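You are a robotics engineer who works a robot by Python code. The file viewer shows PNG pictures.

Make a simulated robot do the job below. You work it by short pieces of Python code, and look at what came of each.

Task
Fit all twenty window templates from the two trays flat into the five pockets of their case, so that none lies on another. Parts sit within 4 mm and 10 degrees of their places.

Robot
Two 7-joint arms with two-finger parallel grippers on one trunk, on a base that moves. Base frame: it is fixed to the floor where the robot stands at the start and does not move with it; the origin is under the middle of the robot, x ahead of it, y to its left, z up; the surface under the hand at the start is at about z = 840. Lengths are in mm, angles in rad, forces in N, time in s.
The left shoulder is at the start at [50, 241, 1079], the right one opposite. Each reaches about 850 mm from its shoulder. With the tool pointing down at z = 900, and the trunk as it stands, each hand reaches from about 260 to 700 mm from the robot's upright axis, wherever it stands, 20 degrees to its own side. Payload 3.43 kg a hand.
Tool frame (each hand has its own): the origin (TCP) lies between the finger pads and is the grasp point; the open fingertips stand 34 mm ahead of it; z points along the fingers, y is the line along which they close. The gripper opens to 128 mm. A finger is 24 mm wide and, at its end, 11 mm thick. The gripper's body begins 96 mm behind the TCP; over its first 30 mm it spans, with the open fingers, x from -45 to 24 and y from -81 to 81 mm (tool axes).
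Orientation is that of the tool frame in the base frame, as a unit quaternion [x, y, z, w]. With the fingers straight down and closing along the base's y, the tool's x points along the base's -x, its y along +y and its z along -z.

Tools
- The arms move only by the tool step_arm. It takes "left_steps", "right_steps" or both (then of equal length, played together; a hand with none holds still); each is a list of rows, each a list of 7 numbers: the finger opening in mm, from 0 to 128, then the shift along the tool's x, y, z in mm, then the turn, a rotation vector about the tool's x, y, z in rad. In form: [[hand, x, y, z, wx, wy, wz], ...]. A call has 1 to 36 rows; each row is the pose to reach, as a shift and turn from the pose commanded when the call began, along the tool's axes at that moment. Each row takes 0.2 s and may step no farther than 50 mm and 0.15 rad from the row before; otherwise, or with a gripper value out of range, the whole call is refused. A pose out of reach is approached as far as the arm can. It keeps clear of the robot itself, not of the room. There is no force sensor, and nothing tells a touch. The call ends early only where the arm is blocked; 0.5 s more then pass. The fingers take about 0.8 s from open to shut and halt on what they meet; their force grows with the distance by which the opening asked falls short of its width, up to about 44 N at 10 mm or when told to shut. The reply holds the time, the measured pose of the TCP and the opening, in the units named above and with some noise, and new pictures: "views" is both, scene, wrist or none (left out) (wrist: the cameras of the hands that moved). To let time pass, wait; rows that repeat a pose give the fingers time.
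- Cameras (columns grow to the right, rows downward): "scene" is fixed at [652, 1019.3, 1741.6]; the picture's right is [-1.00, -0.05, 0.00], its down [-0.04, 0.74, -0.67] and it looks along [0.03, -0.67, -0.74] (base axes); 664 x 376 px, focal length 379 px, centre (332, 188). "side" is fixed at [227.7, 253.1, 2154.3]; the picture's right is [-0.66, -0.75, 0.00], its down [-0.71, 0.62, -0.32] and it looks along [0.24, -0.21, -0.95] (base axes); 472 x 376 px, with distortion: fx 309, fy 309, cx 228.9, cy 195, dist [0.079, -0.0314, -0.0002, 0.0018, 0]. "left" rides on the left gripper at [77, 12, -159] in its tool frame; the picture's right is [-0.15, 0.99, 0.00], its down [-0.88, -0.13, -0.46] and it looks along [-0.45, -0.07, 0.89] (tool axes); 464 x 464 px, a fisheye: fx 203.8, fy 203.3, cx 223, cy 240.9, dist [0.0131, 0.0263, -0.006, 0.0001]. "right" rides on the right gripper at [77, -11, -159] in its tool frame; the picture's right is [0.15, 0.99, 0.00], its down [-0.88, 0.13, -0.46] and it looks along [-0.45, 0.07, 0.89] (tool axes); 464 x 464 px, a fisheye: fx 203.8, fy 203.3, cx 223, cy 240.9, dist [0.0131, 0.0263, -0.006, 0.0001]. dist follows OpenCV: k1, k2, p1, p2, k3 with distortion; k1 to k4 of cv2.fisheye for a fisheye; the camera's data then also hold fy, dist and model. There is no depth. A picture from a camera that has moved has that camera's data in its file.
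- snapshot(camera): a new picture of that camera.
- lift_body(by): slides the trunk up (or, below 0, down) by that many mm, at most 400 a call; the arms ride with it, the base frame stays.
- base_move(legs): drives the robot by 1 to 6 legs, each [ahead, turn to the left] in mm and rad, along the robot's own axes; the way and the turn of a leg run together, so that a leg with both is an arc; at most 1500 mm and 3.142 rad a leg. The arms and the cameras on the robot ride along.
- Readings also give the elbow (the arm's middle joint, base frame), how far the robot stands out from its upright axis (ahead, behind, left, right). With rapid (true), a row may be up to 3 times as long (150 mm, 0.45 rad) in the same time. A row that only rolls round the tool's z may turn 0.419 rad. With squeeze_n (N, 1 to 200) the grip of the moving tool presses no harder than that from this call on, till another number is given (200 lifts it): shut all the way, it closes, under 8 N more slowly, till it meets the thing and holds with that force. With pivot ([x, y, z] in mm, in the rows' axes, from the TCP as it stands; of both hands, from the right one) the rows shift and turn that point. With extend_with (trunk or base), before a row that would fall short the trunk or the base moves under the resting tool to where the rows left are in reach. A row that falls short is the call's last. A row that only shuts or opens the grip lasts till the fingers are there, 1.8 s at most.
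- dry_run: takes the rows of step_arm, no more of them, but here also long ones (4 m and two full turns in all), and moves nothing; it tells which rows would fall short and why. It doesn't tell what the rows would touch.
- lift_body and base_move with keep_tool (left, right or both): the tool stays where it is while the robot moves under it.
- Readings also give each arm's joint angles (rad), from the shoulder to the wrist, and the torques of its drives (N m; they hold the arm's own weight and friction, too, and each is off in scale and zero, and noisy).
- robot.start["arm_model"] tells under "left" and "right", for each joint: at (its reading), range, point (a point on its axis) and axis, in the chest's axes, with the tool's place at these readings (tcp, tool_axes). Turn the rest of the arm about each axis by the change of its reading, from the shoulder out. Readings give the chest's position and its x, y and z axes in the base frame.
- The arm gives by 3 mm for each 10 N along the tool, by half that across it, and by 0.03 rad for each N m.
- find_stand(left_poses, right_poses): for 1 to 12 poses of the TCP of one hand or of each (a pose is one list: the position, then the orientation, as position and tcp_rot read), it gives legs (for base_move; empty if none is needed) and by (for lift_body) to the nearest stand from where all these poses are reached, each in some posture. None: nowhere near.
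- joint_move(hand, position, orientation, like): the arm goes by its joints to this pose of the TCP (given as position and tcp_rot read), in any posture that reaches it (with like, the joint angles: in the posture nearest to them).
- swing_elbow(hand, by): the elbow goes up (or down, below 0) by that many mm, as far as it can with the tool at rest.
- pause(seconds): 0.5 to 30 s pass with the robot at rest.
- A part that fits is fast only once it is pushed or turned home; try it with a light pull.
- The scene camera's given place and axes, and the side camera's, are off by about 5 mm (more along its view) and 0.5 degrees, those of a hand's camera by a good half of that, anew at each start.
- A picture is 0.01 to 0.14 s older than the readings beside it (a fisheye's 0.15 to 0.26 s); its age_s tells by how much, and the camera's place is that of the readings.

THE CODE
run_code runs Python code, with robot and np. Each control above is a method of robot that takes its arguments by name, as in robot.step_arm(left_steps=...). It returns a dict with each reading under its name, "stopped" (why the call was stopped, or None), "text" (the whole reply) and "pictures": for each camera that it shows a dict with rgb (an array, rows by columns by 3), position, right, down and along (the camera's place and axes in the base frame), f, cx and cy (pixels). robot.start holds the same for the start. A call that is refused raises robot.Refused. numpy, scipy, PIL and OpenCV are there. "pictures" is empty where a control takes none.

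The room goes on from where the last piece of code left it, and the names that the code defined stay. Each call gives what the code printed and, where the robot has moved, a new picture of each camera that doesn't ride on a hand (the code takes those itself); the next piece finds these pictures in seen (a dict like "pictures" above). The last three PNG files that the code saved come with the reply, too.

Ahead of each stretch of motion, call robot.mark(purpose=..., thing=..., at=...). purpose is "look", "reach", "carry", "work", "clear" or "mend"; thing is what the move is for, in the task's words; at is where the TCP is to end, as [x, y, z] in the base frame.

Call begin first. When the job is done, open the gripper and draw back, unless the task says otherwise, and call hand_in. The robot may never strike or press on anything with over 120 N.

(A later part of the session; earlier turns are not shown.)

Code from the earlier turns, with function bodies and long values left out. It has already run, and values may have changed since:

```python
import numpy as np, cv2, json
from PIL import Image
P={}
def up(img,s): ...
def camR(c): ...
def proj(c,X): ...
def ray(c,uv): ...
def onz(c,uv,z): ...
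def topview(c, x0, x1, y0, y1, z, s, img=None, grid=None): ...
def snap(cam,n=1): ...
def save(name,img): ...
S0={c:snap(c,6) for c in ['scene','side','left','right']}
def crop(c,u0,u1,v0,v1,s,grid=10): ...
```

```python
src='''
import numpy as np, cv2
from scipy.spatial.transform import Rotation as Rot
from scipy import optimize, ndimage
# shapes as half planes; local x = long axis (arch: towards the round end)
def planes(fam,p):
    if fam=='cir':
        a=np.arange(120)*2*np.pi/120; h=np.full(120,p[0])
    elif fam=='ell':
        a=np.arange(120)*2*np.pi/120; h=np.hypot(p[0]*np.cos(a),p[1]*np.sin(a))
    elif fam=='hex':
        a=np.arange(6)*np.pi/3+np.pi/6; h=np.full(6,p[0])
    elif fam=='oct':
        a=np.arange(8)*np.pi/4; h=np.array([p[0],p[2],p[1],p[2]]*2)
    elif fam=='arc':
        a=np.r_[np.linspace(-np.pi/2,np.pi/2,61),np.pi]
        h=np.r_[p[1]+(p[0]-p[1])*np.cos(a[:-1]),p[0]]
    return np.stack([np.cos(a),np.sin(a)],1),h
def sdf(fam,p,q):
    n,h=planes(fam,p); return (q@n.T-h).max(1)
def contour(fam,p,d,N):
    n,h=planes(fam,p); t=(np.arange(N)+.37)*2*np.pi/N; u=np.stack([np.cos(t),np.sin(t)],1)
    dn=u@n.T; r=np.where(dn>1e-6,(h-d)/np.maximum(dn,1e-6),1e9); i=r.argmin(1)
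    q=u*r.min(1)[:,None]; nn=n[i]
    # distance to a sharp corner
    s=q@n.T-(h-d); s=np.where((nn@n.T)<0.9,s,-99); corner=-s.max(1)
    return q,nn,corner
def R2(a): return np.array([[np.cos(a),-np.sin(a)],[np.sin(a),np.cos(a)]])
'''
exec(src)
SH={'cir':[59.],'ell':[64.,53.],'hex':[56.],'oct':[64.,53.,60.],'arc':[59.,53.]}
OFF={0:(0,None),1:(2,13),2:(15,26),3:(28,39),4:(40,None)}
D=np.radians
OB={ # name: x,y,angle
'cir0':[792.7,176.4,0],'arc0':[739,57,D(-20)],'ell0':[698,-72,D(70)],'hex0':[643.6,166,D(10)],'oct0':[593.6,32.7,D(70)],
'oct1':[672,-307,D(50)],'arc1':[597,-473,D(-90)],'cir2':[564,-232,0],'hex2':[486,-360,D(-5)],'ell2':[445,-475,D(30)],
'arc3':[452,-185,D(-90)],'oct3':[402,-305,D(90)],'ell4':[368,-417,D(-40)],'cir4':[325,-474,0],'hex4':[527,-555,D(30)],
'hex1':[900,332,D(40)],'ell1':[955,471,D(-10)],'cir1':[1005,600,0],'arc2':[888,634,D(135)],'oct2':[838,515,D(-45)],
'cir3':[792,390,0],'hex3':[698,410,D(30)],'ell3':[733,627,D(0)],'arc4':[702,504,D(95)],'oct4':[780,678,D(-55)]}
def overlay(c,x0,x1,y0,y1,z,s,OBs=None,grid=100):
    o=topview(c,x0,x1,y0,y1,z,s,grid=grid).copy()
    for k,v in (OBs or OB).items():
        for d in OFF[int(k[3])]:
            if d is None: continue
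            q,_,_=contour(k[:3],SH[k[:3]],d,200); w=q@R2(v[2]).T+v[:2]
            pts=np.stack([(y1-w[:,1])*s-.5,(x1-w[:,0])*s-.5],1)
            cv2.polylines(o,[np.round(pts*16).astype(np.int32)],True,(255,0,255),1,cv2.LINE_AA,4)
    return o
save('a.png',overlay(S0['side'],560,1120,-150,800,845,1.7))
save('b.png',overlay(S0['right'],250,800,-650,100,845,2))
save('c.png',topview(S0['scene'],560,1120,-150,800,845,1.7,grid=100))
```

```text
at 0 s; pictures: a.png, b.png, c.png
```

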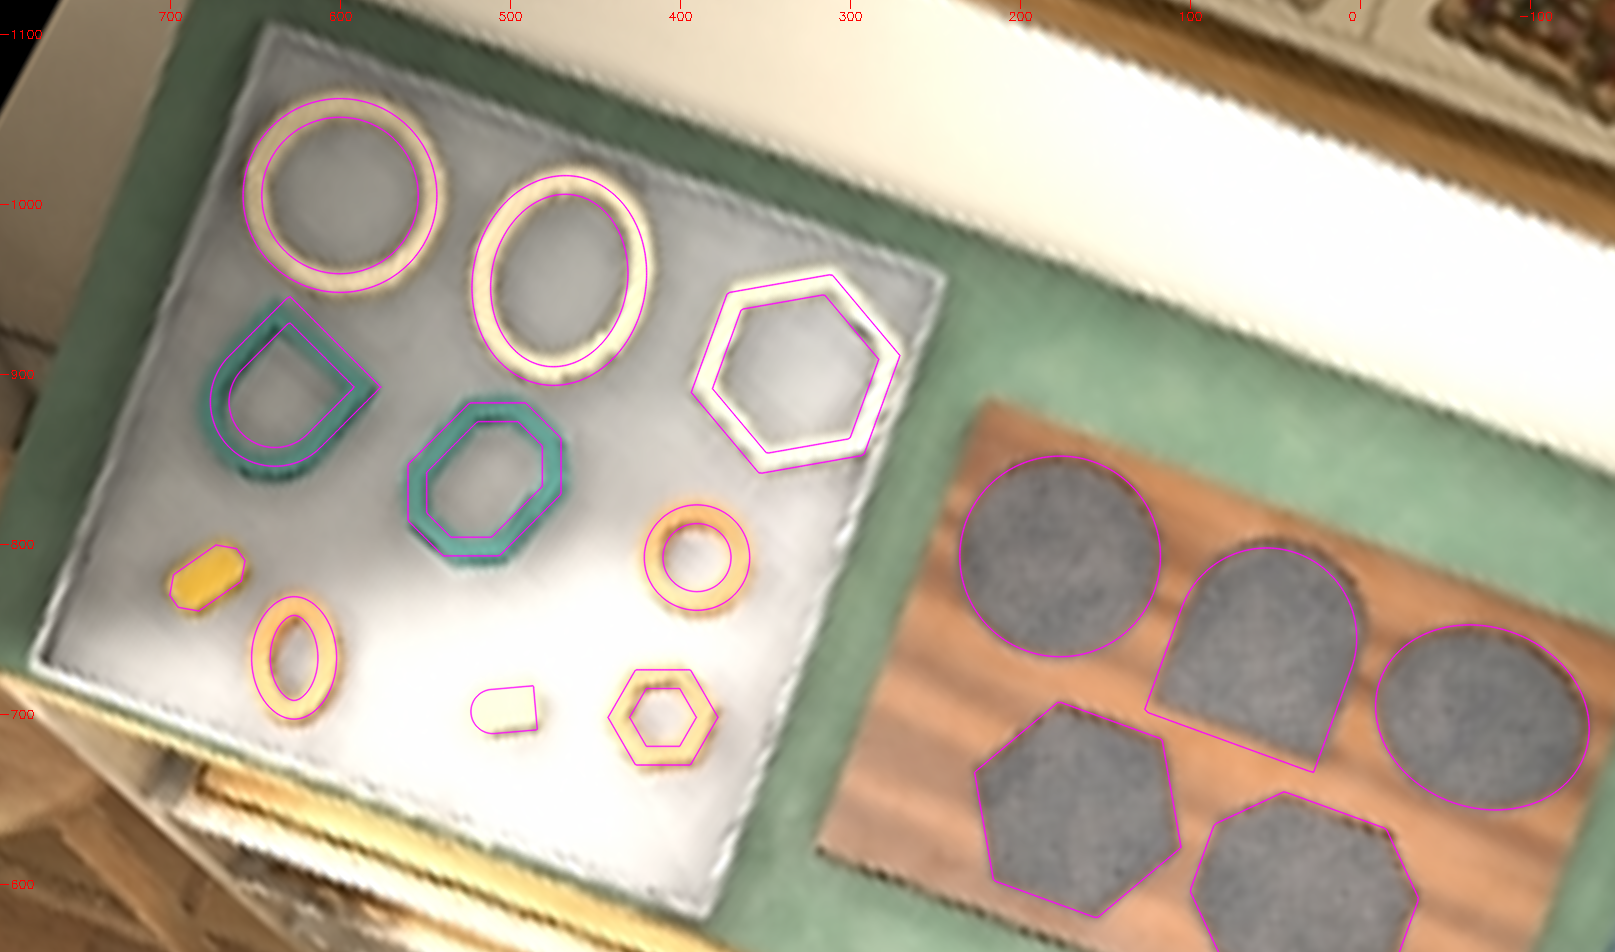

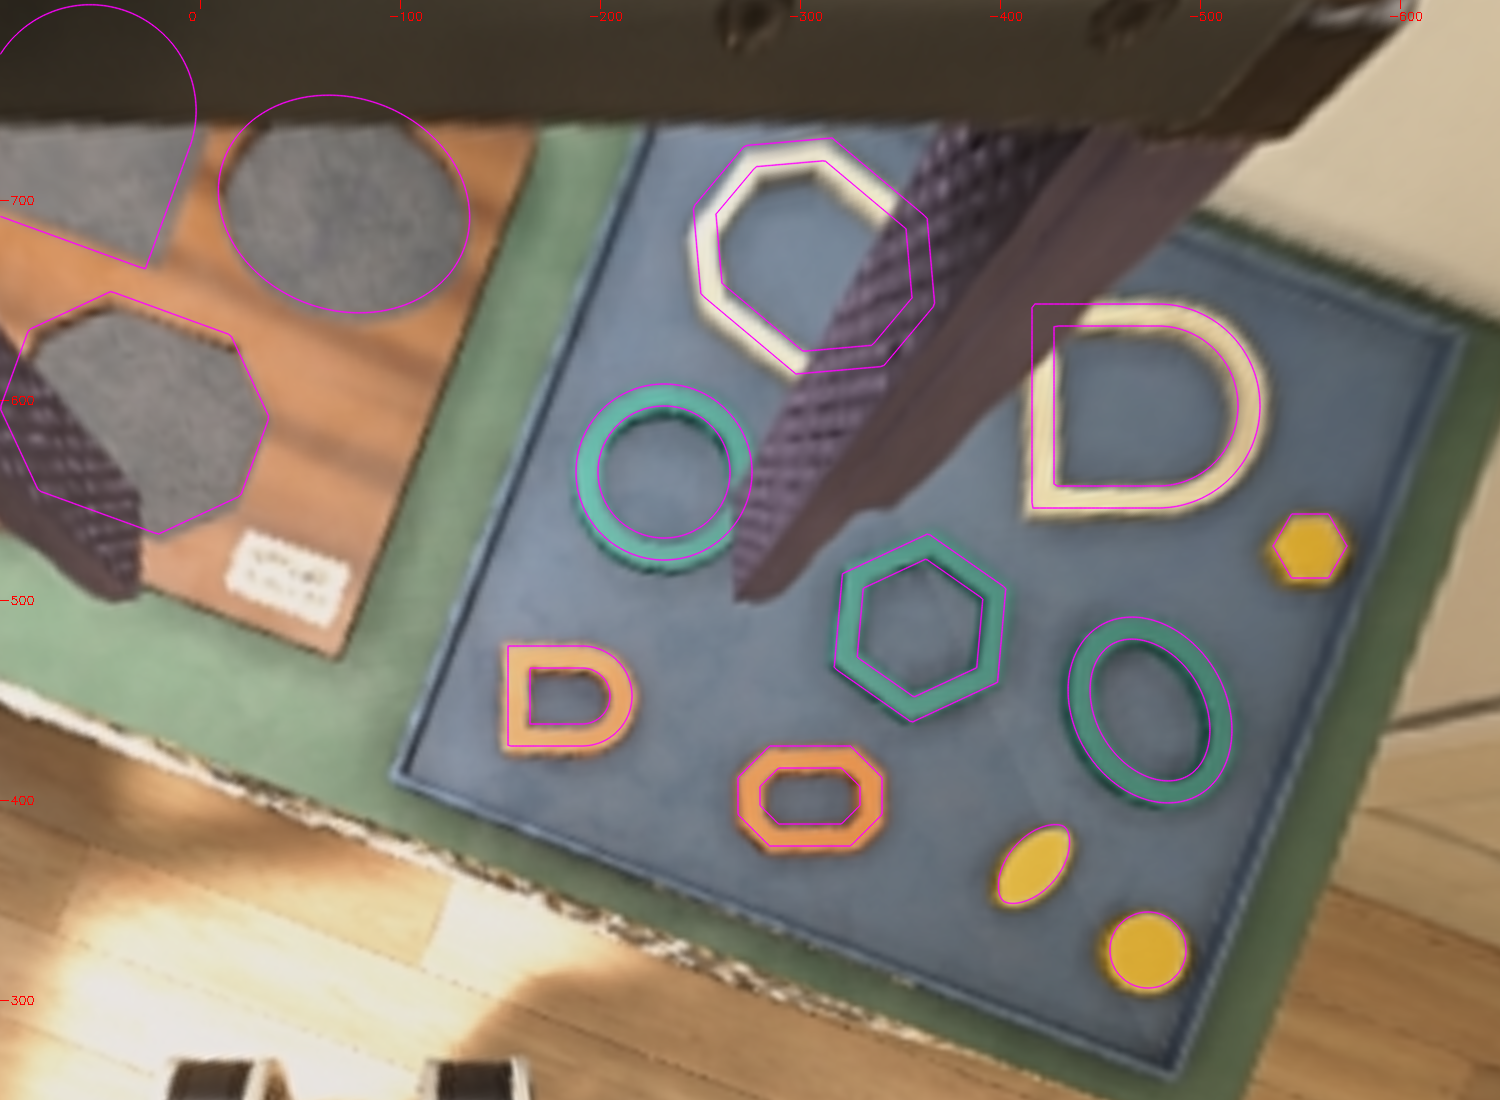

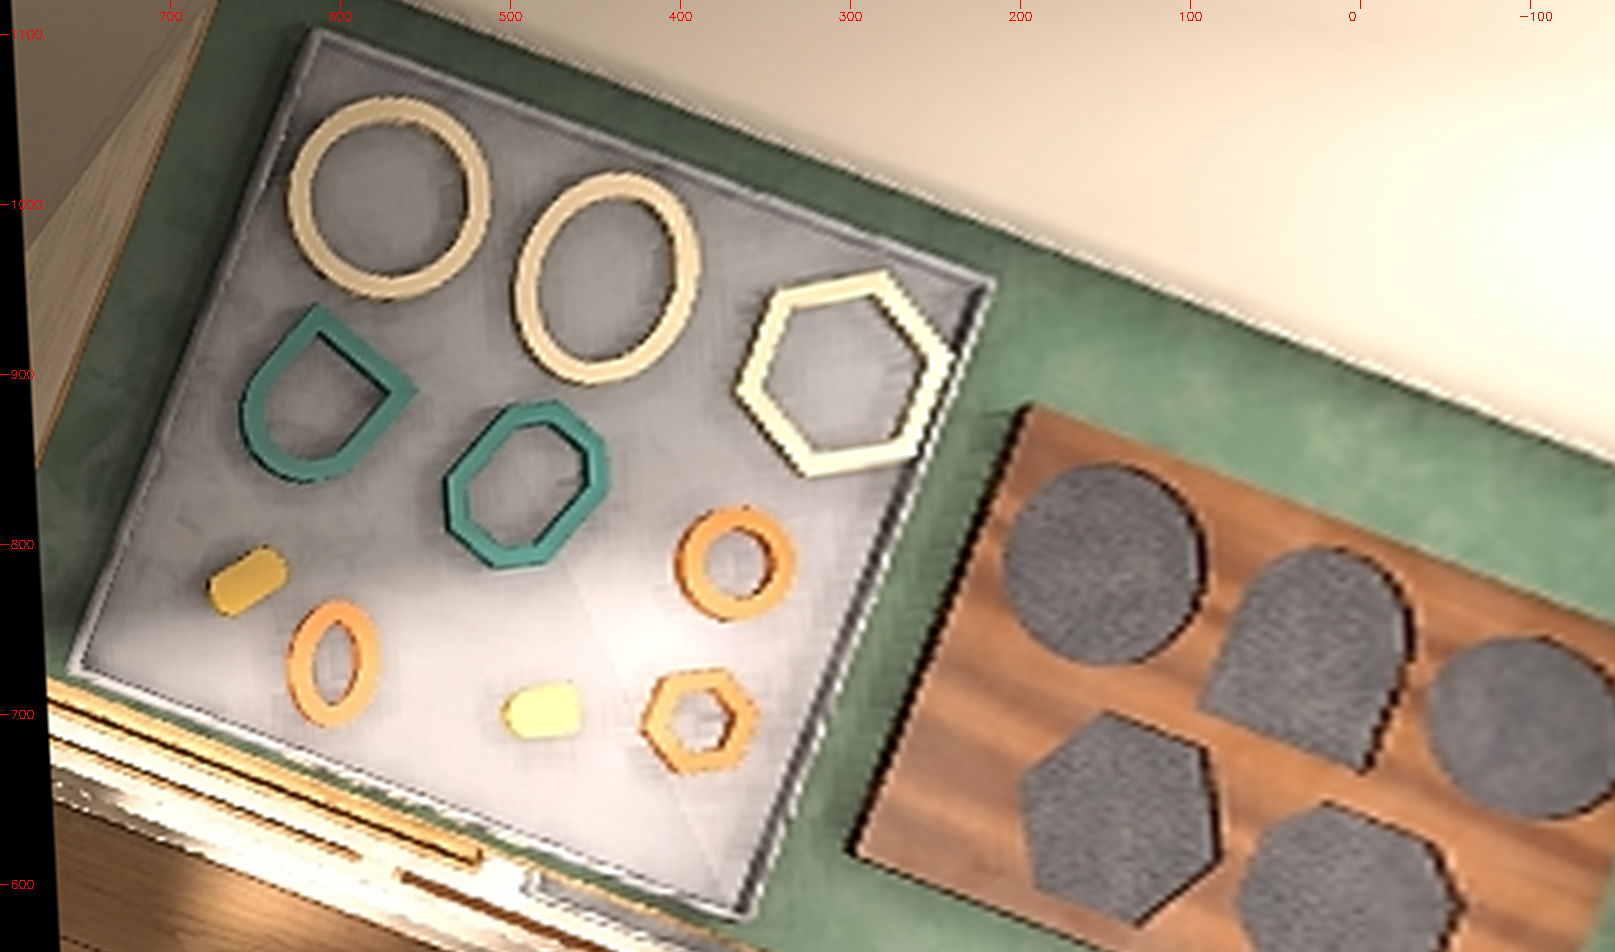

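```python
src2='''
def fsdf(fam,p,x,y):
    if fam=='cir': return np.hypot(x,y)-p[0]
    if fam=='hex':
        x=np.abs(x); y=np.abs(y); return np.maximum(y,0.8660254*x+0.5*y)-p[0]
    if fam=='oct':
        x=np.abs(x); y=np.abs(y); return np.maximum(np.maximum(x-p[0],y-p[1]),(x+y)*0.70710678-p[2])
    if fam=='arc':
        e=p[0]-p[1]; return np.maximum(np.hypot(np.maximum(x-e,0),y)-p[1],-x-p[0])
    if fam=='ell':
        a,b=p[0],p[1]; x=np.abs(x); y=np.abs(y); tx=np.full(x.shape,.707); ty=tx.copy()
        for i in range(3):
            ex=(a*a-b*b)*tx**3/a; ey=(b*b-a*a)*ty**3/b
            r=np.hypot(a*tx-ex,b*ty-ey); qx=x-ex; qy=y-ey; q=np.hypot(qx,qy)+1e-9
            tx=np.clip((qx*r/q+ex)/a,0,1); ty=np.clip((qy*r/q+ey)/b,0,1); t=np.hypot(tx,ty); tx=tx/t; ty=ty/t
        return np.hypot(x-a*tx,y-b*ty)*np.sign((x/a)**2+(y/b)**2-1)
def cover(s):
    gy,gx=np.gradient(s); g=np.hypot(gx,gy); g=np.maximum(cv2.blur(g,(3,3)),1e-3)
    return np.clip(0.5-s/(g*1.3),0,1)
def blur(m,sig,ss,sharp=0.0):
    m=m.astype(np.float32)
    o=cv2.GaussianBlur(m,(0,0),max(sig,0.05)*ss)
    if sharp: o=o+sharp*(o-cv2.GaussianBlur(o,(0,0),1.2*ss))
    if ss>1: o=cv2.resize(o,(m.shape[1]//ss,m.shape[0]//ss),interpolation=cv2.INTER_AREA)
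    return o
class View:
    """one template or pocket in one picture"""
    def __init__(s,c,name,pose,z,ss=2,mask=None,band=3.0,T=5.):
        s.c=c; s.name=name; s.fam=name[:3]; s.k=int(name[3]); s.ss=ss
        d0,d1=OFF[s.k]
        q,_,_=contour(s.fam,SH[s.fam],d0,90); w=q@R2(pose[2]).T+np.array(pose[:2])
        uv=np.vstack([proj(c,np.c_[w,np.full(len(w),zz)]) for zz in (z,z-T)])
        H,W=c['rgb'].shape[:2]; pad=int(band)+6
        s.u0,s.v0=np.maximum(np.floor(uv.min(0)).astype(int)-pad,0); s.u1,s.v1=np.minimum(np.ceil(uv.max(0)).astype(int)+pad,[W,H])
        us=s.u0+(np.arange((s.u1-s.u0)*ss)+.5)/ss-.5; vs=s.v0+(np.arange((s.v1-s.v0)*ss)+.5)/ss-.5
        U,V=np.meshgrid(us,vs); s.R0=c['R'] if 'R' in c else camR(c)
        s.dc=(ray(c,np.stack([U,V],-1))@s.R0.T).reshape(U.shape+(3,))
        s.img=c['rgb'][s.v0:s.v1,s.u0:s.u1].astype(np.float32)
        s.mask=None if mask is None else mask[s.v0:s.v1,s.u0:s.u1]
        s.band=band; s.select(pose,z,T)
    def masks(s,pose,z,T,p=None,off=None,R=None,pos=None,tilt=None):
        p=SH[s.fam] if p is None else p; d0,d1=OFF[s.k] if off is None else off
        d=s.dc@(s.R0 if R is None else R); o=s.c['position'] if pos is None else pos
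        M=Rot.from_rotvec([0,0,pose[2]]).as_matrix()
        if tilt is not None: M=Rot.from_rotvec([tilt[0],tilt[1],0]).as_matrix()@M
        d=d@M; o=(o-np.array([pose[0],pose[1],z]))@M
        out=[]
        for zz in (0,-T):
            t=(zz-o[2])/d[...,2]; x=o[0]+t*d[...,0]; y=o[1]+t*d[...,1]
            f=fsdf(s.fam,p,x,y)
            if zz==0: s.x,s.y=x,y
            out.append((cover(f+d0),cover(f+d1) if d1 is not None else 0*f))
        (ot,it),(ob,ib)=out
        if s.k==0:
            fl=np.minimum(ot,ob); return [fl,ot-fl,1-ot]
        top=ot-it; hole=np.minimum(it,ib); oo=np.maximum(ot,ob)
        if d1 is None: return [top,oo-ot,1-oo]
        return [top,oo-ot,1-oo,it-hole,hole]
    def select(s,pose,z,T,**kw):
        ms=s.masks(pose,z,T,**kw); ms=[blur(m,0.05,s.ss) for m in ms]
        lab=np.argmax(np.stack(ms),0); e=(ndimage.maximum_filter(lab,2)!=ndimage.minimum_filter(lab,2))
        w=ndimage.distance_transform_edt(~e)<=s.band
        if s.mask is not None: w&=s.mask
        s.w=w
    def resid(s,pose,z,T,sig=0.6,sharp=0.,full=False,**kw):
        ms=s.masks(pose,z,T,**kw)
        th=np.arctan2(blur(s.y,0.05,s.ss),blur(s.x,0.05,s.ss))[s.w]
        B=np.stack([np.ones_like(th),np.cos(th),np.sin(th),np.cos(2*th),np.sin(2*th)],1)
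        cols=[]; reg=[]
        for i,m in enumerate(ms):
            b=blur(m,sig,s.ss,sharp)[s.w]; n=3 if i in (1,3) else 5
            cols.append(b[:,None]*B[:,:n]); reg+= [1e-4]+[0.05 if i in (1,3) else 0.3]*(n-1)
        A=np.hstack(cols).astype(float); Y=s.img[s.w]
        co=np.linalg.solve(A.T@A+np.diag(reg),A.T@Y); r=Y-A@co
        if full:
            o=s.img.copy(); o[s.w]=A@co; return o
        return r.ravel()
def fit_pose(c,name,pose,z,T=5.,mask=None,sig=0.6,sharp=0.,ss=2,its=2,band=3.):
    x=np.array(pose,float)
    for it in range(its):
        v=View(c,name,x,z,ss,mask,band+(1 if it==0 else 0),T); x0=x.copy()
        if v.w.sum()<40: return None
        f=lambda e: np.r_[v.resid(x0+e*[1,1,.02],z,T,sig*(1.6 if it==0 and its>1 else 1),sharp),e[2]*(100 if name[:3]=='cir' else .1)]
        r=lsq(f,np.zeros(3),0.05,12.); x=x0+r[0]*[1,1,.02]
    return x,np.sqrt(np.mean(r[1]**2)),v
def lsq(f,x0,h,scale=None,n=12,tol=0.01,verbose=False):
    x=np.array(x0,float); h=np.broadcast_to(h,x.shape); lam=1e-4
    cost=(lambda r:(r**2).sum()) if scale is None else (lambda r:(2*scale**2*(np.sqrt(1+(r/scale)**2)-1)).sum())
    r=f(x); c=cost(r)
    for it in range(n):
        J=np.stack([(f(x+h[i]*np.eye(len(x))[i])-r)/h[i] for i in range(len(x))],1)
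        w=np.ones_like(r) if scale is None else 1/np.sqrt(1+(r/scale)**2)
        A=J.T@(J*w[:,None]); g=J.T@(w*r); ok=False
        for k in range(6):
            dx=-np.linalg.solve(A+lam*np.diag(np.diag(A))+1e-9*np.eye(len(x)),g); r2=f(x+dx); c2=cost(r2)
            if c2<c: x=x+dx; r=r2; c=c2; lam=max(lam/5,1e-7); ok=True; break
            lam=lam*10+1e-4
        if verbose: print(it,c,np.abs(dx/h).max())
        if not ok or np.abs(dx/h).max()<tol*20: break
    return x,r,A
'''
exec(src2)
import time; t0=time.time()
SH={'cir':[60.],'ell':[65.,54.],'hex':[56.5],'oct':[65.,54.,60.],'arc':[61.,54.]}
OFF={0:(0,None),1:(1.5,13),2:(14.5,26),3:(27.5,39),4:(40.5,None)}
vis={'side':[k for k in OB if k not in ('arc1','cir2','hex2','ell2','arc3','arc4')],
     'scene':[k for k in OB if k not in ('cir4',)],
     'right':['hex2','ell2','arc3','oct3','ell4','cir4','hex4','hex3','ell3','oct4'],
     'left':['hex0','oct0','oct3','arc3','hex2','ell2','ell4','cir4','hex4']}
obs={}
for cam in vis:
    for k in vis[cam]:
        p=np.array(OB[k],float)
        if cam=='scene': p[0]+=-3-2*(600-p[1])/1000; p[1]+=-22-(600-p[1])*0.011
        if cam=='right': p[0]-=2
        r=fit_pose(S0[cam],k,p,847,5.,its=3)
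        obs[cam,k]=r[0]; print(cam,k,np.round(r[0][:2],1),round(np.degrees(r[0][2]),1),round(r[1],1))
print(time.time()-t0)
```

```text
side cir0 [790.2 177.3] 0.0 8.1
side arc0 [742.7  53.2] -20.3 10.5
side ell0 [695.8 -73.6] 84.3 10.9
side hex0 [641.3 166.6] 9.0 10.3
side oct0 [591.3  33.7] 68.4 10.9
side oct1 [ 670.1 -306.8] 53.9 18.0
side oct3 [ 401.7 -304.3] 88.4 15.9
side ell4 [ 368.3 -416.4] -44.4 8.4
side cir4 [ 325.6 -475.7] -0.0 9.2
side hex4 [ 525.  -553.4] 21.5 13.7
side hex1 [901.6 329.5] 40.3 15.6
side ell1 [957.4 469.2] -16.8 11.8
side cir1 [1004.7  596.1] 0.0 8.7
side arc2 [882.6 637.5] 140.1 6.1
side oct2 [835.8 514.6] -40.1 11.6
side cir3 [790.9 390. ] 0.0 6.7
side hex3 [698.5 410. ] 38.2 7.6
side ell3 [731.7 625.3] -9.8 7.8
side oct4 [778.5 677.7] -55.9 8.5
scene cir0 [787.1 151.9] -0.0 15.0
scene arc0 [738.3  26.1] -21.6 16.5
scene ell0 [690.7 -97. ] 72.8 18.6
scene hex0 [638.3 142.5] 8.7 16.3
scene oct0 [587.4   8.9] 69.1 19.3
scene oct1 [ 664.6 -336.8] 51.6 22.5
scene arc1 [ 592.7 -507.3] -89.6 17.5
scene cir2 [ 558.  -259.4] -0.0 12.4
scene hex2 [ 482.8 -388.8] -6.9 9.7
scene ell2 [ 438.9 -506.4] 27.5 7.3
scene arc3 [ 445.5 -210.3] -92.2 12.9
scene oct3 [ 395.4 -332.6] 90.5 12.7
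scene ell4 [ 361.1 -447.1] -42.4 13.4
scene hex4 [ 520.3 -588.3] 83.9 16.7
scene hex1 [899.  305.5] 39.3 29.3
scene ell1 [955.  444.7] -19.3 21.8
scene cir1 [1002.7  572.5] -0.0 17.1
scene arc2 [880.7 614.8] 139.7 11.5
scene oct2 [833.9 491.3] -43.3 20.1
scene cir3 [788.1 367.8] 0.0 15.5
scene hex3 [695.7 388.9] 39.3 15.0
scene ell3 [729.5 604.1] -7.4 13.3
scene arc4 [701.3 482.4] 102.2 7.6
scene oct4 [777.1 656.7] -57.0 14.7
right hex2 [ 486.4 -359.4] -8.6 5.5
right ell2 [ 445.2 -474. ] 22.9 5.7
right arc3 [ 449.8 -184.9] -90.4 8.3
right oct3 [ 400.1 -304.4] 89.7 11.4
right ell4 [ 366.1 -415.5] -42.6 7.7
right cir4 [ 323.3 -472.8] -0.0 9.1
right hex4 [ 524.3 -554. ] 26.3 7.3
right hex3 [693.4 403.2] 38.3 20.5
right ell3 [728.6 616.2] -0.6 14.0
right oct4 [774.5 666.6] -49.1 9.9
left hex0 [648.8 159.6] 12.7 20.8
left oct0 [587.3  24.9] 68.3 8.2
left oct3 [ 394.8 -317.6] 93.2 8.2
left arc3 [ 448.2 -183.6] -95.1 17.7
left hex2 [ 481.2 -371.2] -7.7 4.1
left ell2 [ 437.2 -486.2] 29.2 4.1
left ell4 [ 366.1 -420.6] 0.8 12.7
left cir4 [ 315.7 -488. ] -0.0 7.6
left hex4 [ 519.9 -571.6] 27.5 6.9
22.72415065765381
at 0 s; pictures: none, as the robot has not moved
```

```python
bad=[('left','hex0'),('left','arc3'),('left','ell4')]
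names=list(OB); cams=['scene','side','left','right']
pix={(c,k):proj(S0[c],[obs[c,k][0],obs[c,k][1],847]) for (c,k) in obs if (c,k) not in bad}
def adj(c,e):
    c=dict(c); R=camR(c); c['position']=c['position']+e[:3]@R; c['R']=Rot.from_rotvec(e[3:]/1000).as_matrix()@R; return c
def fb(x):
    r=[]; C={}
    for i,c in enumerate(cams):
        e=x[6*i:6*i+6]; C[c]=adj(S0[c],e)
        sp=np.array([4,4,8,7,7,7.]) if i<2 else np.array([2.5,2.5,3,4,4,4.]); r+=list(e/sp)
    zt,zp=x[24:26]; r.append((zt-zp)/3)
    for (c,k),uv in pix.items():
        j=names.index(k); r+=list((proj(C[c],[x[26+2*j],x[27+2*j],zp if k[3]=='0' else zt])-uv)/0.15)
    return np.array(r)
x0=np.r_[np.zeros(24),847,847,np.concatenate([OB[k][:2] for k in names])]
xb,r,A=lsq(fb,x0,0.01,2.,n=30)
sd=np.sqrt(np.diag(np.linalg.inv(A)))
np.set_printoptions(suppress=True,precision=2,linewidth=150)
print(xb[:24].reshape(4,6)); print(xb[24:26],sd[24:28],np.sqrt(np.mean(r[25:]**2))*.15)
C0={c:adj(S0[c],xb[6*i:6*i+6]) for i,c in enumerate(cams)}
TH=D(-20.5); 
for j,k in enumerate(names):
    an=[obs[c,k][2] for c in ['scene','right','side'] if (c,k) in obs]
    OB[k]=np.array([xb[26+2*j],xb[27+2*j],an[0]]); print(k,OB[k][:2],np.degrees(an), OB[k][:2]@R2(TH))
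save('a.png',crop(S0['scene'],380,664,0,376,4,20))
save('b.png',crop(S0['scene'],0,380,0,376,3,20))
```

```text
[[ 0.03  1.26 -0.34  6.98 -2.69  3.09]
 [ 0.06 -0.41  7.34  1.35 -4.4  -2.49]
 [ 1.74  0.3   2.78  1.17 -4.11  1.44]
 [-1.41 -0.5  -5.56 -2.03 -2.52 -2.31]]
[852.44 853.  ] [3.12 3.11 2.86 2.22] 0.11550386048799534
cir0 [781.52 171.86] [-0.  0.] [671.84 434.67]
arc0 [733.74  48.97] [-21.64 -20.33] [670.13 302.83]
ell0 [686.89 -74.69] [72.8  84.35] [669.55 170.6 ]
hex0 [634.76 161.85] [8.74 9.04] [537.89 373.9 ]
oct0 [584.8  30.7] [69.06 68.41] [537.01 233.56]
oct1 [ 661.22 -306.9 ] [51.64 53.93] [726.83 -55.9 ]
arc1 [ 590.51 -473.07] [-89.57] [ 718.79 -236.31]
cir2 [ 556.15 -232.15] [-0.] [602.23 -22.68]
hex2 [ 481.79 -359.01] [-6.92 -8.58] [ 577.01 -167.55]
ell2 [ 439.96 -472.78] [27.48 22.93] [ 577.67 -288.76]
arc3 [ 445.53 -185.34] [-92.17 -90.41] [482.22 -17.57]
oct3 [ 396.04 -304.63] [90.46 89.68 88.44] [ 477.65 -146.64]
ell4 [ 362.14 -415.14] [-42.44 -42.57 -44.43] [ 484.6  -262.02]
cir4 [ 319.27 -472.5 ] [-0. -0.] [ 464.52 -330.77]
hex4 [ 519.04 -552.52] [83.93 26.31 21.52] [ 679.66 -335.76]
hex1 [892.14 322.18] [39.34 40.31] [722.81 614.21]
ell1 [947.52 459.51] [-19.3  -16.84] [726.6  762.24]
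cir1 [994.73 585.15] [-0.  0.] [726.81 896.46]
arc2 [874.37 626.53] [139.67 140.14] [599.59 893.07]
oct2 [827.96 504.94] [-43.34 -40.09] [598.69 762.92]
cir3 [782.82 382.75] [0. 0.] [599.2  632.66]
hex3 [691.29 403.11] [39.33 38.28 38.15] [506.34 619.67]
ell3 [725.15 615.46] [-7.41 -0.63 -9.83] [463.69 830.44]
arc4 [696.99 495.48] [102.22] [479.33 708.19]
oct4 [772.   667.32] [-57.01 -49.1  -55.9 ] [489.41 895.42]
at 0 s; pictures: a.png, b.png
```

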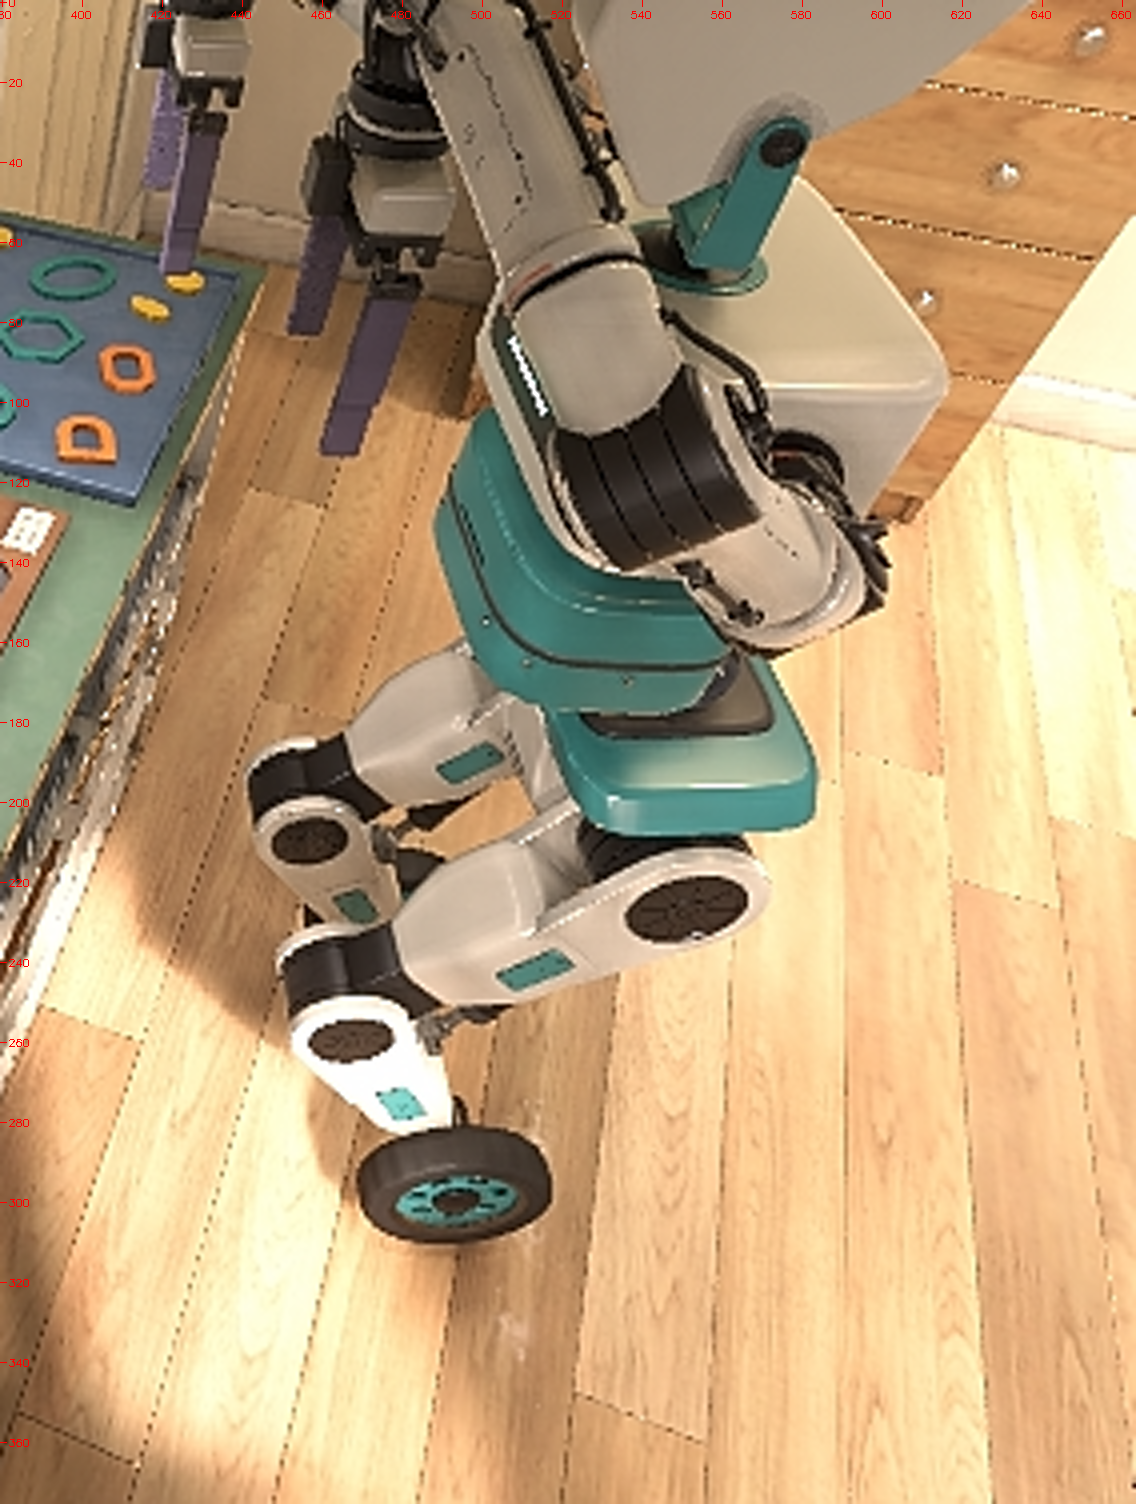

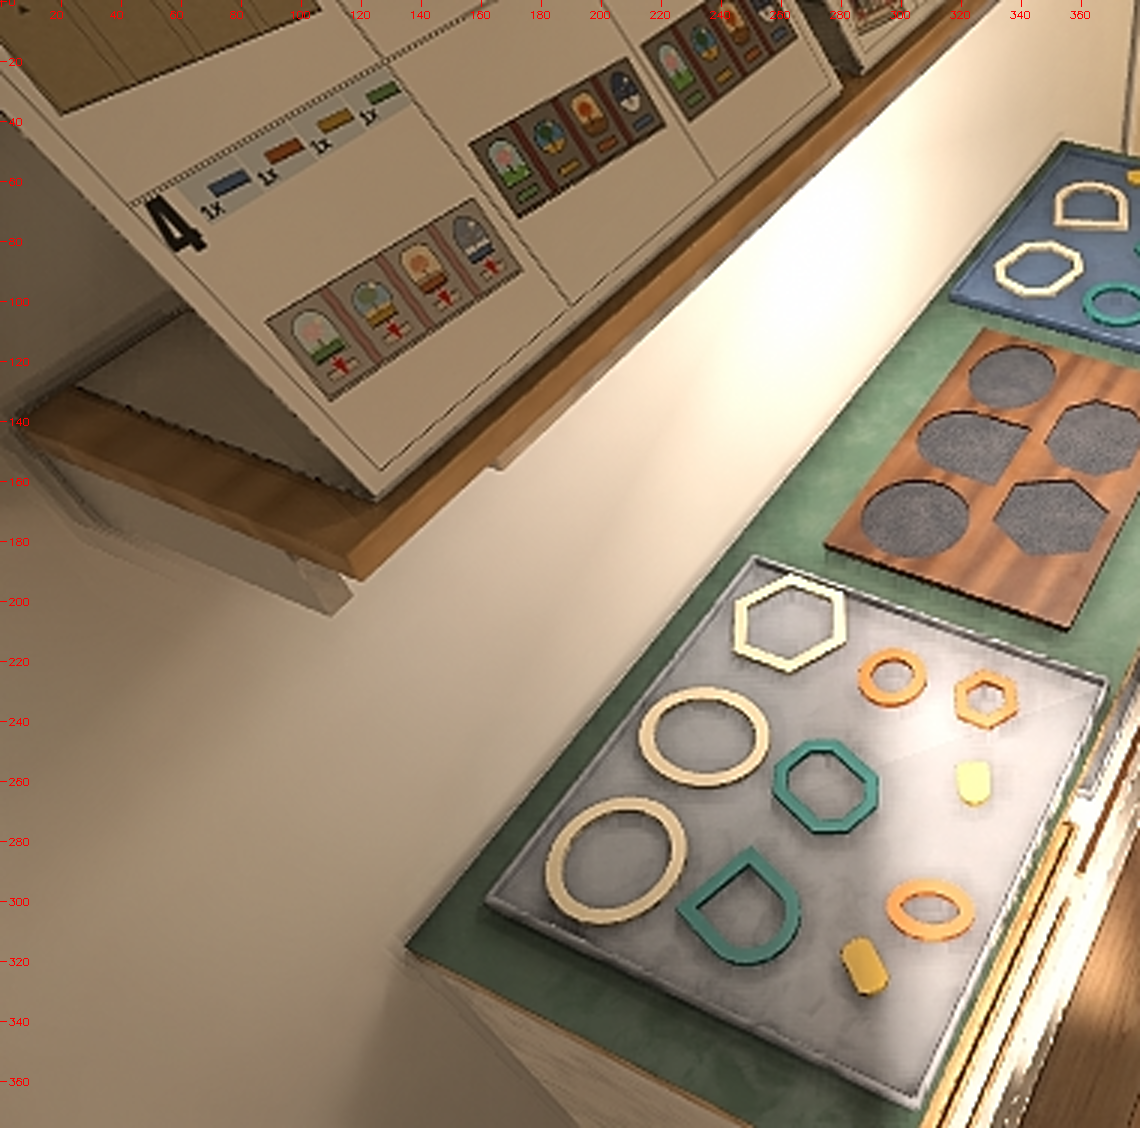

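```python
def tri(lst):
    A=np.zeros((3,3)); b=np.zeros(3)
    for c,uv in lst:
        d=ray(c,uv)[0]; M=np.eye(3)-np.outer(d,d); A+=M; b+=M@c['position']
    X=np.linalg.solve(A,b); return X,[np.round(proj(c,X)-uv,1) for c,uv in lst]
def uvz(X): X=np.asarray(X); return np.r_[X[:2]@R2(TH),X[2]]
def xy(u,v): return R2(TH)@np.array([u,v])
# poster corner on the shelf
X,e=tri([(C0['scene'],(280.5,30)),(C0['side'],(80,143))]); print('poster corner',uvz(X),e)
X,e=tri([(C0['scene'],(287,24)),(C0['side'],(91,139))]); print('poster corner2',uvz(X),e)
for uv in [(116,182),(120,192),(6,138),(110,204),(330,0)]:
    print('shelf',uv,[uvz(onz(C0['scene'],uv,z)[0]) for z in (X[2],X[2]-25,X[2]-60)])
print('shelf r',uvz(onz(C0['side'],(386,49),X[2])[0]))
for nm,c,uv in [('bench back left','scene',(135,315)),('back right','scene',(354,46.5)),('front right','scene',(445,66.5)),('front mid','scene',(380,214)),('front','scene',(308,372)),('front left','side',(32,298.5))]:
    print(nm,uvz(onz(C0[c],uv,843)[0]))
X,e=tri([(C0['scene'],(467,259)),(C0['left'],(227,112))]); print('left knee cap',X,e)
X,e=tri([(C0['scene'],(451,243)),(C0['side'],(252,290)),(C0['right'],(294,122))]); print('left knee front',X,e)
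X,e=tri([(C0['scene'],(442,194)),(C0['side'],(284,259)),(C0['right'],(234,110)),(C0['left'],(158,137))]); print('right knee front',X,e)
print('wheel',onz(C0['scene'],(493,299),100))
print('belly',[onz(C0['scene'],(488,125),z) for z in (700,750,800,850)])
print('foot of bench',[uvz(onz(C0['scene'],uv,0)[0]) for uv in [(380,272),(400,215),(420,166),(356,340)]])
def qdown(yaw,tilt=0):
    return (Rot.from_rotvec([0,0,yaw])*Rot.from_rotvec([0,-tilt,0])*Rot.from_quat([0,1,0,0])).as_quat()
def pose(k,yaw=TH,z=885): return [float(OB[k][0]),float(OB[k][1]),z]+[float(a) for a in qdown(yaw)]
pk=['cir0','arc0','ell0','hex0','oct0']
L=['cir1','ell1','hex1','arc2','oct4','hex3']; Rr=['oct1','arc1','hex4','cir4','arc3']
for l,r in [(L+pk,Rr+pk),(L+pk,None),(None,Rr+pk),(L,None),(pk,pk)]:
    kw={}
    if l: kw['left_poses']=[pose(k) for k in l]
    if r: kw['right_poses']=[pose(k) for k in r]
    try: print(robot.find_stand(**kw)['text'])
    except Exception as ex: print(ex)
```

```text
poster corner [ 643.09  546.52 1383.14] [array([-0.9, -0.7]), array([0.5, 0.7])]
poster corner2 [ 644.85  516.5  1382.45] [array([-1. , -0.8]), array([0.6, 0.9])]
shelf (116, 182) [array([ 635.12,  994.22, 1382.45]), array([ 661.75,  980.98, 1357.45]), array([ 699.02,  962.44, 1322.45])]
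shelf (120, 192) [array([ 618.  , 1005.17, 1382.45]), array([ 643.43,  992.69, 1357.45]), array([ 679.03,  975.22, 1322.45])]
shelf (6, 138) [array([ 841.06,  992.03, 1382.45]), array([ 882.05,  978.63, 1357.45]), array([ 939.43,  959.88, 1322.45])]
shelf (110, 204) [array([ 614.88, 1024.85, 1382.45]), array([ 640.09, 1013.74, 1357.45]), array([ 675.39,  998.19, 1322.45])]
shelf (330, 0) [array([ 607.75,  376.07, 1382.45]), array([ 632.47,  319.73, 1357.45]), array([ 667.07,  240.85, 1322.45])]
shelf r [ 626.48 -379.63 1382.45]
bench back left [ 841.3  1025.84  843.  ]
back right [ 827.24 -406.8   843.  ]
front right [ 394.54 -405.59  843.  ]
front mid [393.94 491.71 843.  ]
front [398.44 974.23 843.  ]
front left [ 406.6 1026.2  843. ]
left knee cap [134.84 185.38 392.11] [array([0.8, 0.2]), array([-0.1,  0.7])]
left knee front [186.37 128.69 417.8 ] [array([3.4, 0.4]), array([-1.5, -1.2]), array([-1.3,  0.4])]
right knee front [ 190.44 -121.35  430.28] [array([3.2, 1.4]), array([-0.2, -2.6]), array([0.4, 0.5]), array([0.1, 0.4])]
wheel [[-54.29 210.37 100.  ]]
belly [array([[  42.84, -298.95,  700.  ]]), array([[  72.1 , -235.58,  750.  ]]), array([[ 101.35, -172.21,  800.  ]]), array([[ 130.61, -108.84,  850.  ]])]
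foot of bench [array([405.51, 197.97,   0.  ]), array([ 417.78, -197.8 ,    0.  ]), array([ 414.42, -634.42,    0.  ]), array([394.61, 568.43,   0.  ])]
legs: None
by: None
legs: [[0.0, 1.03], [437.3, 0.0], [0.0, -2.077]]
by: 0.0
legs: [[0.0, 0.785], [212.1, 0.0], [0.0, -0.524]]
by: 100.0
legs: [[0.0, 1.052], [604.7, 0.0], [0.0, -2.1]]
by: 0.0
legs: None
by: None
at 0 s; pictures: scene, side
```

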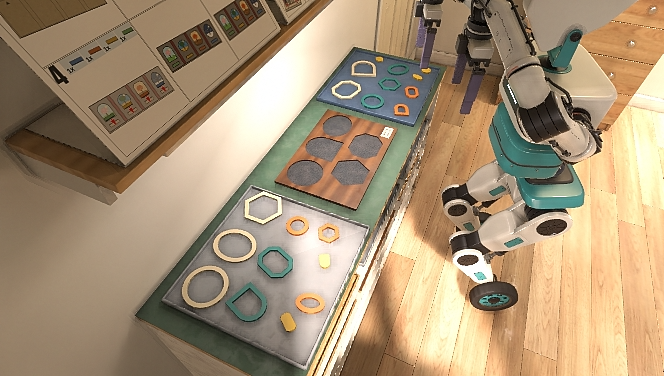

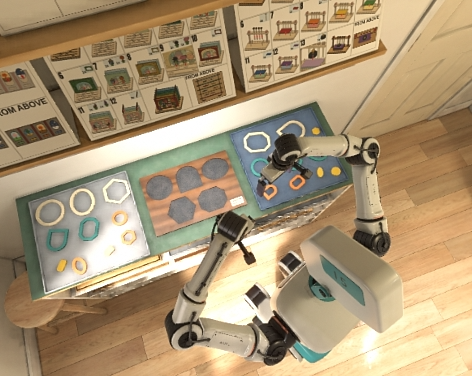

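```python
TH=D(-21.0)
AM=robot.start['arm_model']
def fk(h,q,all=False):
    m=AM[h]; R=np.eye(3); t=np.zeros(3); pts=[]; axs=[]
    for i in range(7):
        a=np.array(m['axis'][i]); a=a/np.linalg.norm(a); p=np.array(m['point'][i])
        pts.append(R@p+t); axs.append(R@a)
        Ri=Rot.from_rotvec(a*(q[i]-m['at'][i])).as_matrix(); t=t+R@(p-Ri@p); R=R@Ri
    p=R@np.array(m['tcp'])+t; T=R@np.array(m['tool_axes']).T
    return (p,T,np.array(pts),np.array(axs)) if all else (p,T)
for h in ['left','right']:
    q=np.array(AM[h]['at']); 
    for e in [0.035,0.3,0.5,0.7,0.9,1.1]:
        q[3]=e; p,T,pts,axs=fk(h,q,True); print(h,e,np.linalg.norm(pts[5]-pts[1]).round(1),end='; ')
    print()
rs=[robot.snapshot(camera='right') for i in range(20)]
print(rs[0].keys()); print(rs[0]['text'])
for k in rs[0]:
    try:
        a=np.array([r[k] for r in rs],float); print(k,a.mean(0),a.std(0))
    except Exception as ex: pass
print(np.array([r['pictures']['right']['position'] for r in rs]).std(0))
UV={k:OB[k][:2]@R2(TH) for k in OB}
Ls=[k for k in OB if k[3]!='0' and UV[k][1]>400]; Rs=[k for k in OB if k[3]!='0' and UV[k][1]<400]
def dist(h,k,u,v,hd):
    s=np.array([u,v])+R2(hd)@[50,241 if h=='left' else -241]; return np.linalg.norm(UV[k]-s)
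for k in OB: print(k,UV[k],round(np.degrees(OB[k][2]-TH),1))
for u in (130,160,190):
  for v in (290,310,330):
    print(u,v,[ (hd,int(max(dist('left',k,u,v,D(-hd)) for k in Ls+pk)),int(max(dist('right',k,u,v,D(hd)) for k in Rs+pk))) for hd in (0,15,30,45)])
```

```text
left 0.035 610.7; left 0.3 609.2; left 0.5 601.0; left 0.7 586.8; left 0.9 566.7; left 1.1 541.0; 
right 0.035 610.6; right 0.3 609.2; right 0.5 601.0; right 0.7 586.8; right 0.9 566.7; right 1.1 541.0; 
dict_keys(['stopped', 'text', 'taken', 'pictures'])
taken
stopped nan nan
[0. 0. 0.]
cir0 [668.03 440.51] 21.0
arc0 [667.46 308.67] -0.6
ell0 [668.03 176.43] 93.8
hex0 [534.6  378.58] 29.7
oct0 [534.95 238.24] 90.1
oct1 [727.29 -49.56] 72.6
arc1 [ 720.82 -230.03] -68.6
cir2 [602.41 -17.43] 21.0
hex2 [ 578.45 -162.51] 14.1
ell2 [ 580.16 -283.71] 48.5
arc3 [482.35 -13.37] -71.2
oct3 [ 478.91 -142.47] 111.5
ell4 [ 486.86 -257.78] -21.4
cir4 [ 467.39 -326.7 ] 21.0
hex4 [ 682.57 -329.81] 104.9
hex1 [717.43 620.5 ] 60.3
ell1 [719.92 768.55] 1.7
cir1 [718.96 902.76] 21.0
arc2 [591.77 898.26] 160.7
oct2 [592.01 768.12] -22.3
cir3 [593.66 637.86] 21.0
hex3 [500.92 624.07] 60.3
ell3 [456.42 834.46] 13.6
arc4 [473.13 712.35] 123.2
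oct4 [481.58 899.65] -36.0
130 290 [(0, 654, 629), (15, 618, 596), (30, 604, 584), (45, 612, 596)]
130 310 [(0, 643, 641), (15, 606, 609), (30, 589, 599), (45, 596, 612)]
130 330 [(0, 632, 654), (15, 594, 623), (30, 576, 614), (45, 581, 628)]
160 290 [(0, 630, 605), (15, 596, 574), (30, 583, 564), (45, 594, 579)]
160 310 [(0, 618, 618), (15, 583, 588), (30, 568, 580), (45, 578, 595)]
160 330 [(0, 607, 631), (15, 570, 602), (30, 554, 596), (45, 562, 612)]
190 290 [(0, 606, 582), (15, 573, 553), (30, 563, 546), (45, 576, 563)]
190 310 [(0, 594, 595), (15, 560, 567), (30, 548, 562), (45, 560, 580)]
190 330 [(0, 582, 609), (15, 547, 582), (30, 533, 578), (45, 544, 598)]
at 0 s; pictures: none, as the robot has not moved
```

```python
print(tri([(C0['scene'],(551,227)),(dict(position=np.array([0,185,5000.]),R=np.array([[1,0,0],[0,-1,0],[0,0,-1.]]),f=1,cx=0,cy=0),(0,0))]))
d=ray(C0['scene'],(551,227))[0]; print('hip',C0['scene']['position']+d*(185-C0['scene']['position'][1])/d[1])
Z0=852.5
t0=time.time()
res={}
for cam,ks in [('right',['hex2','ell2','arc3','oct3','ell4','cir4','hex4']),('scene',['cir0','arc0','hex0','oct0','ell0','hex1','ell1','cir1','arc2','oct2','cir3','hex3','ell3','oct4','arc4']),('left',['oct0','hex2'])]:
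    for k in ks:
        p0=OB[k].copy()
        p0=fit_pose(C0[cam],k,p0,Z0,5.,its=2)[0]
        v=View(C0[cam],k,p0,Z0,3,None,3.); d0,d1=OFF[int(k[3])]
        def f(e):
            return np.r_[v.resid(p0+e[:3]*[1,1,.02],Z0,5+e[3],0.5+0.1*e[4],0.5+0.2*e[5],off=(d0+e[6],None if d1 is None else d1+e[7]),p=np.array(SH[k[:3]])+np.array([e[8],0,e[9]])[:len(SH[k[:3]])]*(k[:3] not in('cir','hex'))),e*[0,0,1,1,1,1,0,.1,.1,.1]]
        e,r,A=lsq(f,np.zeros(10),0.05,12.,n=20)
        print(cam,k,'T %.1f sig %.2f sharp %.2f d0 %.2f d1 %s da %.1f dc %.1f rms %.1f ang %.1f'%(5+e[3],.5+.1*e[4],.5+.2*e[5],d0+e[6],None if d1 is None else round(d1+e[7],2),e[8],e[9],np.sqrt(np.mean(r**2)),np.degrees(p0[2]+e[2]*.02-TH)))
print(time.time()-t0)
```

```text
(array([-26.54, 208.74, 696.7 ]), [array([-10.2,  -6. ]), array([-0., -0.])])
hip [-95.55 185.   633.77]
right hex2 T 7.7 sig 0.67 sharp 0.76 d0 15.15 d1 25.84 da 0.0 dc 0.0 rms 5.4 ang 12.8
right ell2 T 4.8 sig 0.63 sharp 0.05 d0 15.68 d1 27.89 da 0.2 dc 0.0 rms 4.2 ang 49.4
right arc3 T 15.0 sig 0.71 sharp 0.22 d0 27.22 d1 39.42 da -1.1 dc 0.0 rms 6.6 ang -70.1
right oct3 T 11.1 sig 0.68 sharp -0.03 d0 28.40 d1 40.01 da -1.1 dc 2.1 rms 6.0 ang 111.7
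right ell4 T 11.2 sig 0.55 sharp 0.19 d0 40.71 d1 None da -0.4 dc 0.0 rms 7.2 ang -20.5
right cir4 T 9.4 sig 0.42 sharp -0.09 d0 39.80 d1 None da 0.0 dc 0.0 rms 6.9 ang 21.0
right hex4 T 8.4 sig 0.48 sharp -0.25 d0 39.81 d1 None da 0.0 dc 0.0 rms 5.8 ang 108.6
scene cir0 T 4.2 sig 0.03 sharp 0.20 d0 1.04 d1 None da 0.0 dc 0.0 rms 12.1 ang 21.0
scene arc0 T 1.7 sig 0.12 sharp 0.12 d0 1.28 d1 None da -1.0 dc 0.0 rms 12.1 ang 0.1
scene hex0 T 3.5 sig 0.05 sharp 0.33 d0 0.96 d1 None da 0.0 dc 0.0 rms 10.5 ang 29.9
scene oct0 T 3.3 sig -0.05 sharp 0.28 d0 2.04 d1 None da -1.2 dc 2.2 rms 14.9 ang 89.9
scene ell0 T 3.3 sig 0.00 sharp -0.13 d0 1.51 d1 None da -1.5 dc 0.0 rms 15.6 ang 92.2
scene hex1 T 7.8 sig 0.02 sharp 0.57 d0 1.87 d1 13.52 da 0.0 dc 0.0 rms 24.3 ang 60.6
scene ell1 T 6.6 sig 0.06 sharp 1.48 d0 2.86 d1 14.87 da -0.0 dc 0.0 rms 11.8 ang -0.1
scene cir1 T 7.5 sig 0.06 sharp 1.58 d0 1.95 d1 13.77 da 0.0 dc 0.0 rms 10.0 ang 21.0
scene arc2 T 5.9 sig 0.08 sharp 0.13 d0 14.38 d1 26.64 da -1.1 dc 0.0 rms 7.4 ang 160.3
scene oct2 T 6.3 sig 0.04 sharp 0.21 d0 15.59 d1 27.67 da -0.8 dc 2.5 rms 10.3 ang -19.8
scene cir3 T 5.2 sig 0.07 sharp -0.08 d0 27.12 d1 39.59 da 0.0 dc 0.0 rms 10.5 ang 21.0
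scene hex3 T 6.2 sig 0.06 sharp 0.01 d0 27.18 d1 39.14 da 0.0 dc 0.0 rms 10.8 ang 59.6
scene ell3 T 5.3 sig 0.05 sharp -0.37 d0 27.98 d1 40.38 da -0.3 dc 0.0 rms 10.1 ang 14.7
scene oct4 T 8.2 sig 0.16 sharp -0.23 d0 40.72 d1 None da -1.7 dc 1.3 rms 12.0 ang -35.7
scene arc4 T 5.0 sig 0.09 sharp -0.47 d0 39.41 d1 None da -0.4 dc 0.0 rms 6.5 ang 122.6
left oct0 T 2.6 sig 0.90 sharp -0.11 d0 2.72 d1 None da -0.6 dc 2.7 rms 5.7 ang 89.5
left hex2 T 4.0 sig 0.76 sharp -0.49 d0 13.61 d1 27.7 da 0.0 dc 0.0 rms 3.0 ang 13.9
49.83816480636597
at 0 s; pictures: none, as the robot has not moved
```

```python
# front of belly: planes through rays along y
def xz_line(c,uv):
    d=ray(c,uv)[0]; o=c['position']; return [(z,round(o[0]+d[0]*(z-o[2])/d[2]),round(o[1]+d[1]*(z-o[2])/d[2])) for z in (750,850,950,1050,1150)]
print(xz_line(C0['scene'],(488,127))); print(xz_line(C0['scene'],(499,85)))
print(xz_line(C0['left'],(150,92))); print(xz_line(C0['left'],(120,90))); print(xz_line(C0['right'],(300,70))); print(xz_line(C0['side'],(272,300)))
def ik_all(h,p,T,nseed=30,rng=np.random.default_rng(0)):
    lim=np.array(AM[h]['range']); best=None
    def f(q):
        pp,TT,pts,ax=fk(h,q,True)
        return np.r_[pp-p,200*Rot.from_matrix(TT@T.T).as_rotvec(), 0.3*((q-lim.mean(1))/(np.ptp(lim,axis=1)/2))**5]
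    q0=np.clip(AM[h]['at'],lim[:,0]+.05,lim[:,1]-.05)
    r=optimize.least_squares(f,q0,bounds=(lim[:,0],lim[:,1]),max_nfev=80)
    return r.x,np.linalg.norm(r.fun[:6])
su,sv,lift=200,310,70
for h,ks in [('left',['cir1','ell0','oct0','hex3','cir0']),('right',['hex4','arc1','cir0','hex0','arc3'])]:
    for k in ks:
        p=np.r_[UV[k]-[su,sv],884-1078-lift]
        q,e=ik_all(h,p,Rot.from_quat(qdown(0)).as_matrix())
        pp,TT,pts,ax=fk(h,q,True)
        print(h,k,p.round(),q,round(e,1),'elbow',pts[3].round())
        ps=[float(p[0]-2),float(p[1]),float(884-lift)]+[float(a) for a in qdown(0)]
        print('   ',robot.find_stand(**{h+'_poses':[ps]})['text'].replace('\n',' '))
```

```text
[(750, 75, -223), (850, 133, -97), (950, 191, 28), (1050, 250, 154), (1150, 308, 279)]
[(750, -43, -531), (850, 28, -375), (950, 98, -218), (1050, 168, -62), (1150, 238, 95)]
[(750, 85, -25), (850, 118, 5), (950, 150, 35), (1050, 183, 64), (1150, 216, 94)]
[(750, 50, -112), (850, 89, -67), (950, 128, -22), (1050, 166, 23), (1150, 205, 68)]
[(750, 92, 20), (850, 138, -11), (950, 183, -41), (1050, 228, -72), (1150, 273, -102)]
[(750, 102, 114), (850, 111, 124), (950, 120, 134), (1050, 129, 144), (1150, 138, 153)]
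left cir1 [ 519.  593. -264.] [ 1.54  0.99 -1.64  0.7   1.63 -1.5  -0.29] 0.0 elbow [238. 489.  -7.]
    legs: [[0.0, 0.785], [106.1, 0.0], [0.0, -0.785]] by: 0.0
left ell0 [ 468. -134. -264.] [ 1.55 -0.27 -1.65  0.94  1.59 -1.5   1.21] 0.0 elbow [343. 139.  -8.]
    legs: [[0.0, -0.785], [106.1, 0.0], [0.0, 0.785]] by: 0.0
left oct0 [ 335.  -72. -264.] [ 1.66  0.01 -1.74  1.74  1.63 -1.39  1.72] 0.0 elbow [359. 223.  25.]
    legs: [] by: 0.0
left hex3 [ 301.  314. -264.] [ 1.46  1.44 -1.57  2.38  1.48 -1.51  0.95] 0.0 elbow [110. 546.  -7.]
    legs: [] by: 0.0
left cir0 [ 468.  131. -264.] [ 1.65  0.56 -1.76  1.7   1.62 -1.42  1.13] 0.0 elbow [322. 390.  18.]
    legs: [] by: 0.0
right hex4 [ 483. -640. -264.] [ 1.88  1.24 -2.13  1.21 -1.57  1.27 -3.  ] 58.8 elbow [ 165. -529.   25.]
    legs: [[0.0, -0.785], [106.1, 0.0], [0.0, 0.785]] by: 0.0
right arc1 [ 521. -540. -264.] [ 1.62  1.1  -1.75  1.16 -1.57  1.42 -3.  ] 25.1 elbow [ 207. -509.    4.]
    legs: [[0.0, -0.785], [106.1, 0.0], [0.0, 0.785]] by: 0.0
right cir0 [ 468.  131. -264.] [ 1.56 -0.26 -1.66  0.96 -1.53  1.49 -1.93] 0.0 elbow [ 345. -143.   -5.]
    legs: [[0.0, 0.785], [106.1, 0.0], [0.0, -0.785]] by: 0.0
right hex0 [ 335.   69. -264.] [ 1.68  0.01 -1.76  1.75 -1.49  1.37 -1.42] 0.0 elbow [ 359. -225.   31.]
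    legs: [] by: 0.0
right arc3 [ 282. -323. -264.] [ 1.32  1.52 -1.44  2.44 -1.67  1.51 -2.22] 0.0 elbow [  86. -550.   -6.]
    legs: [] by: 0.0
at 0 s; pictures: scene, side
```

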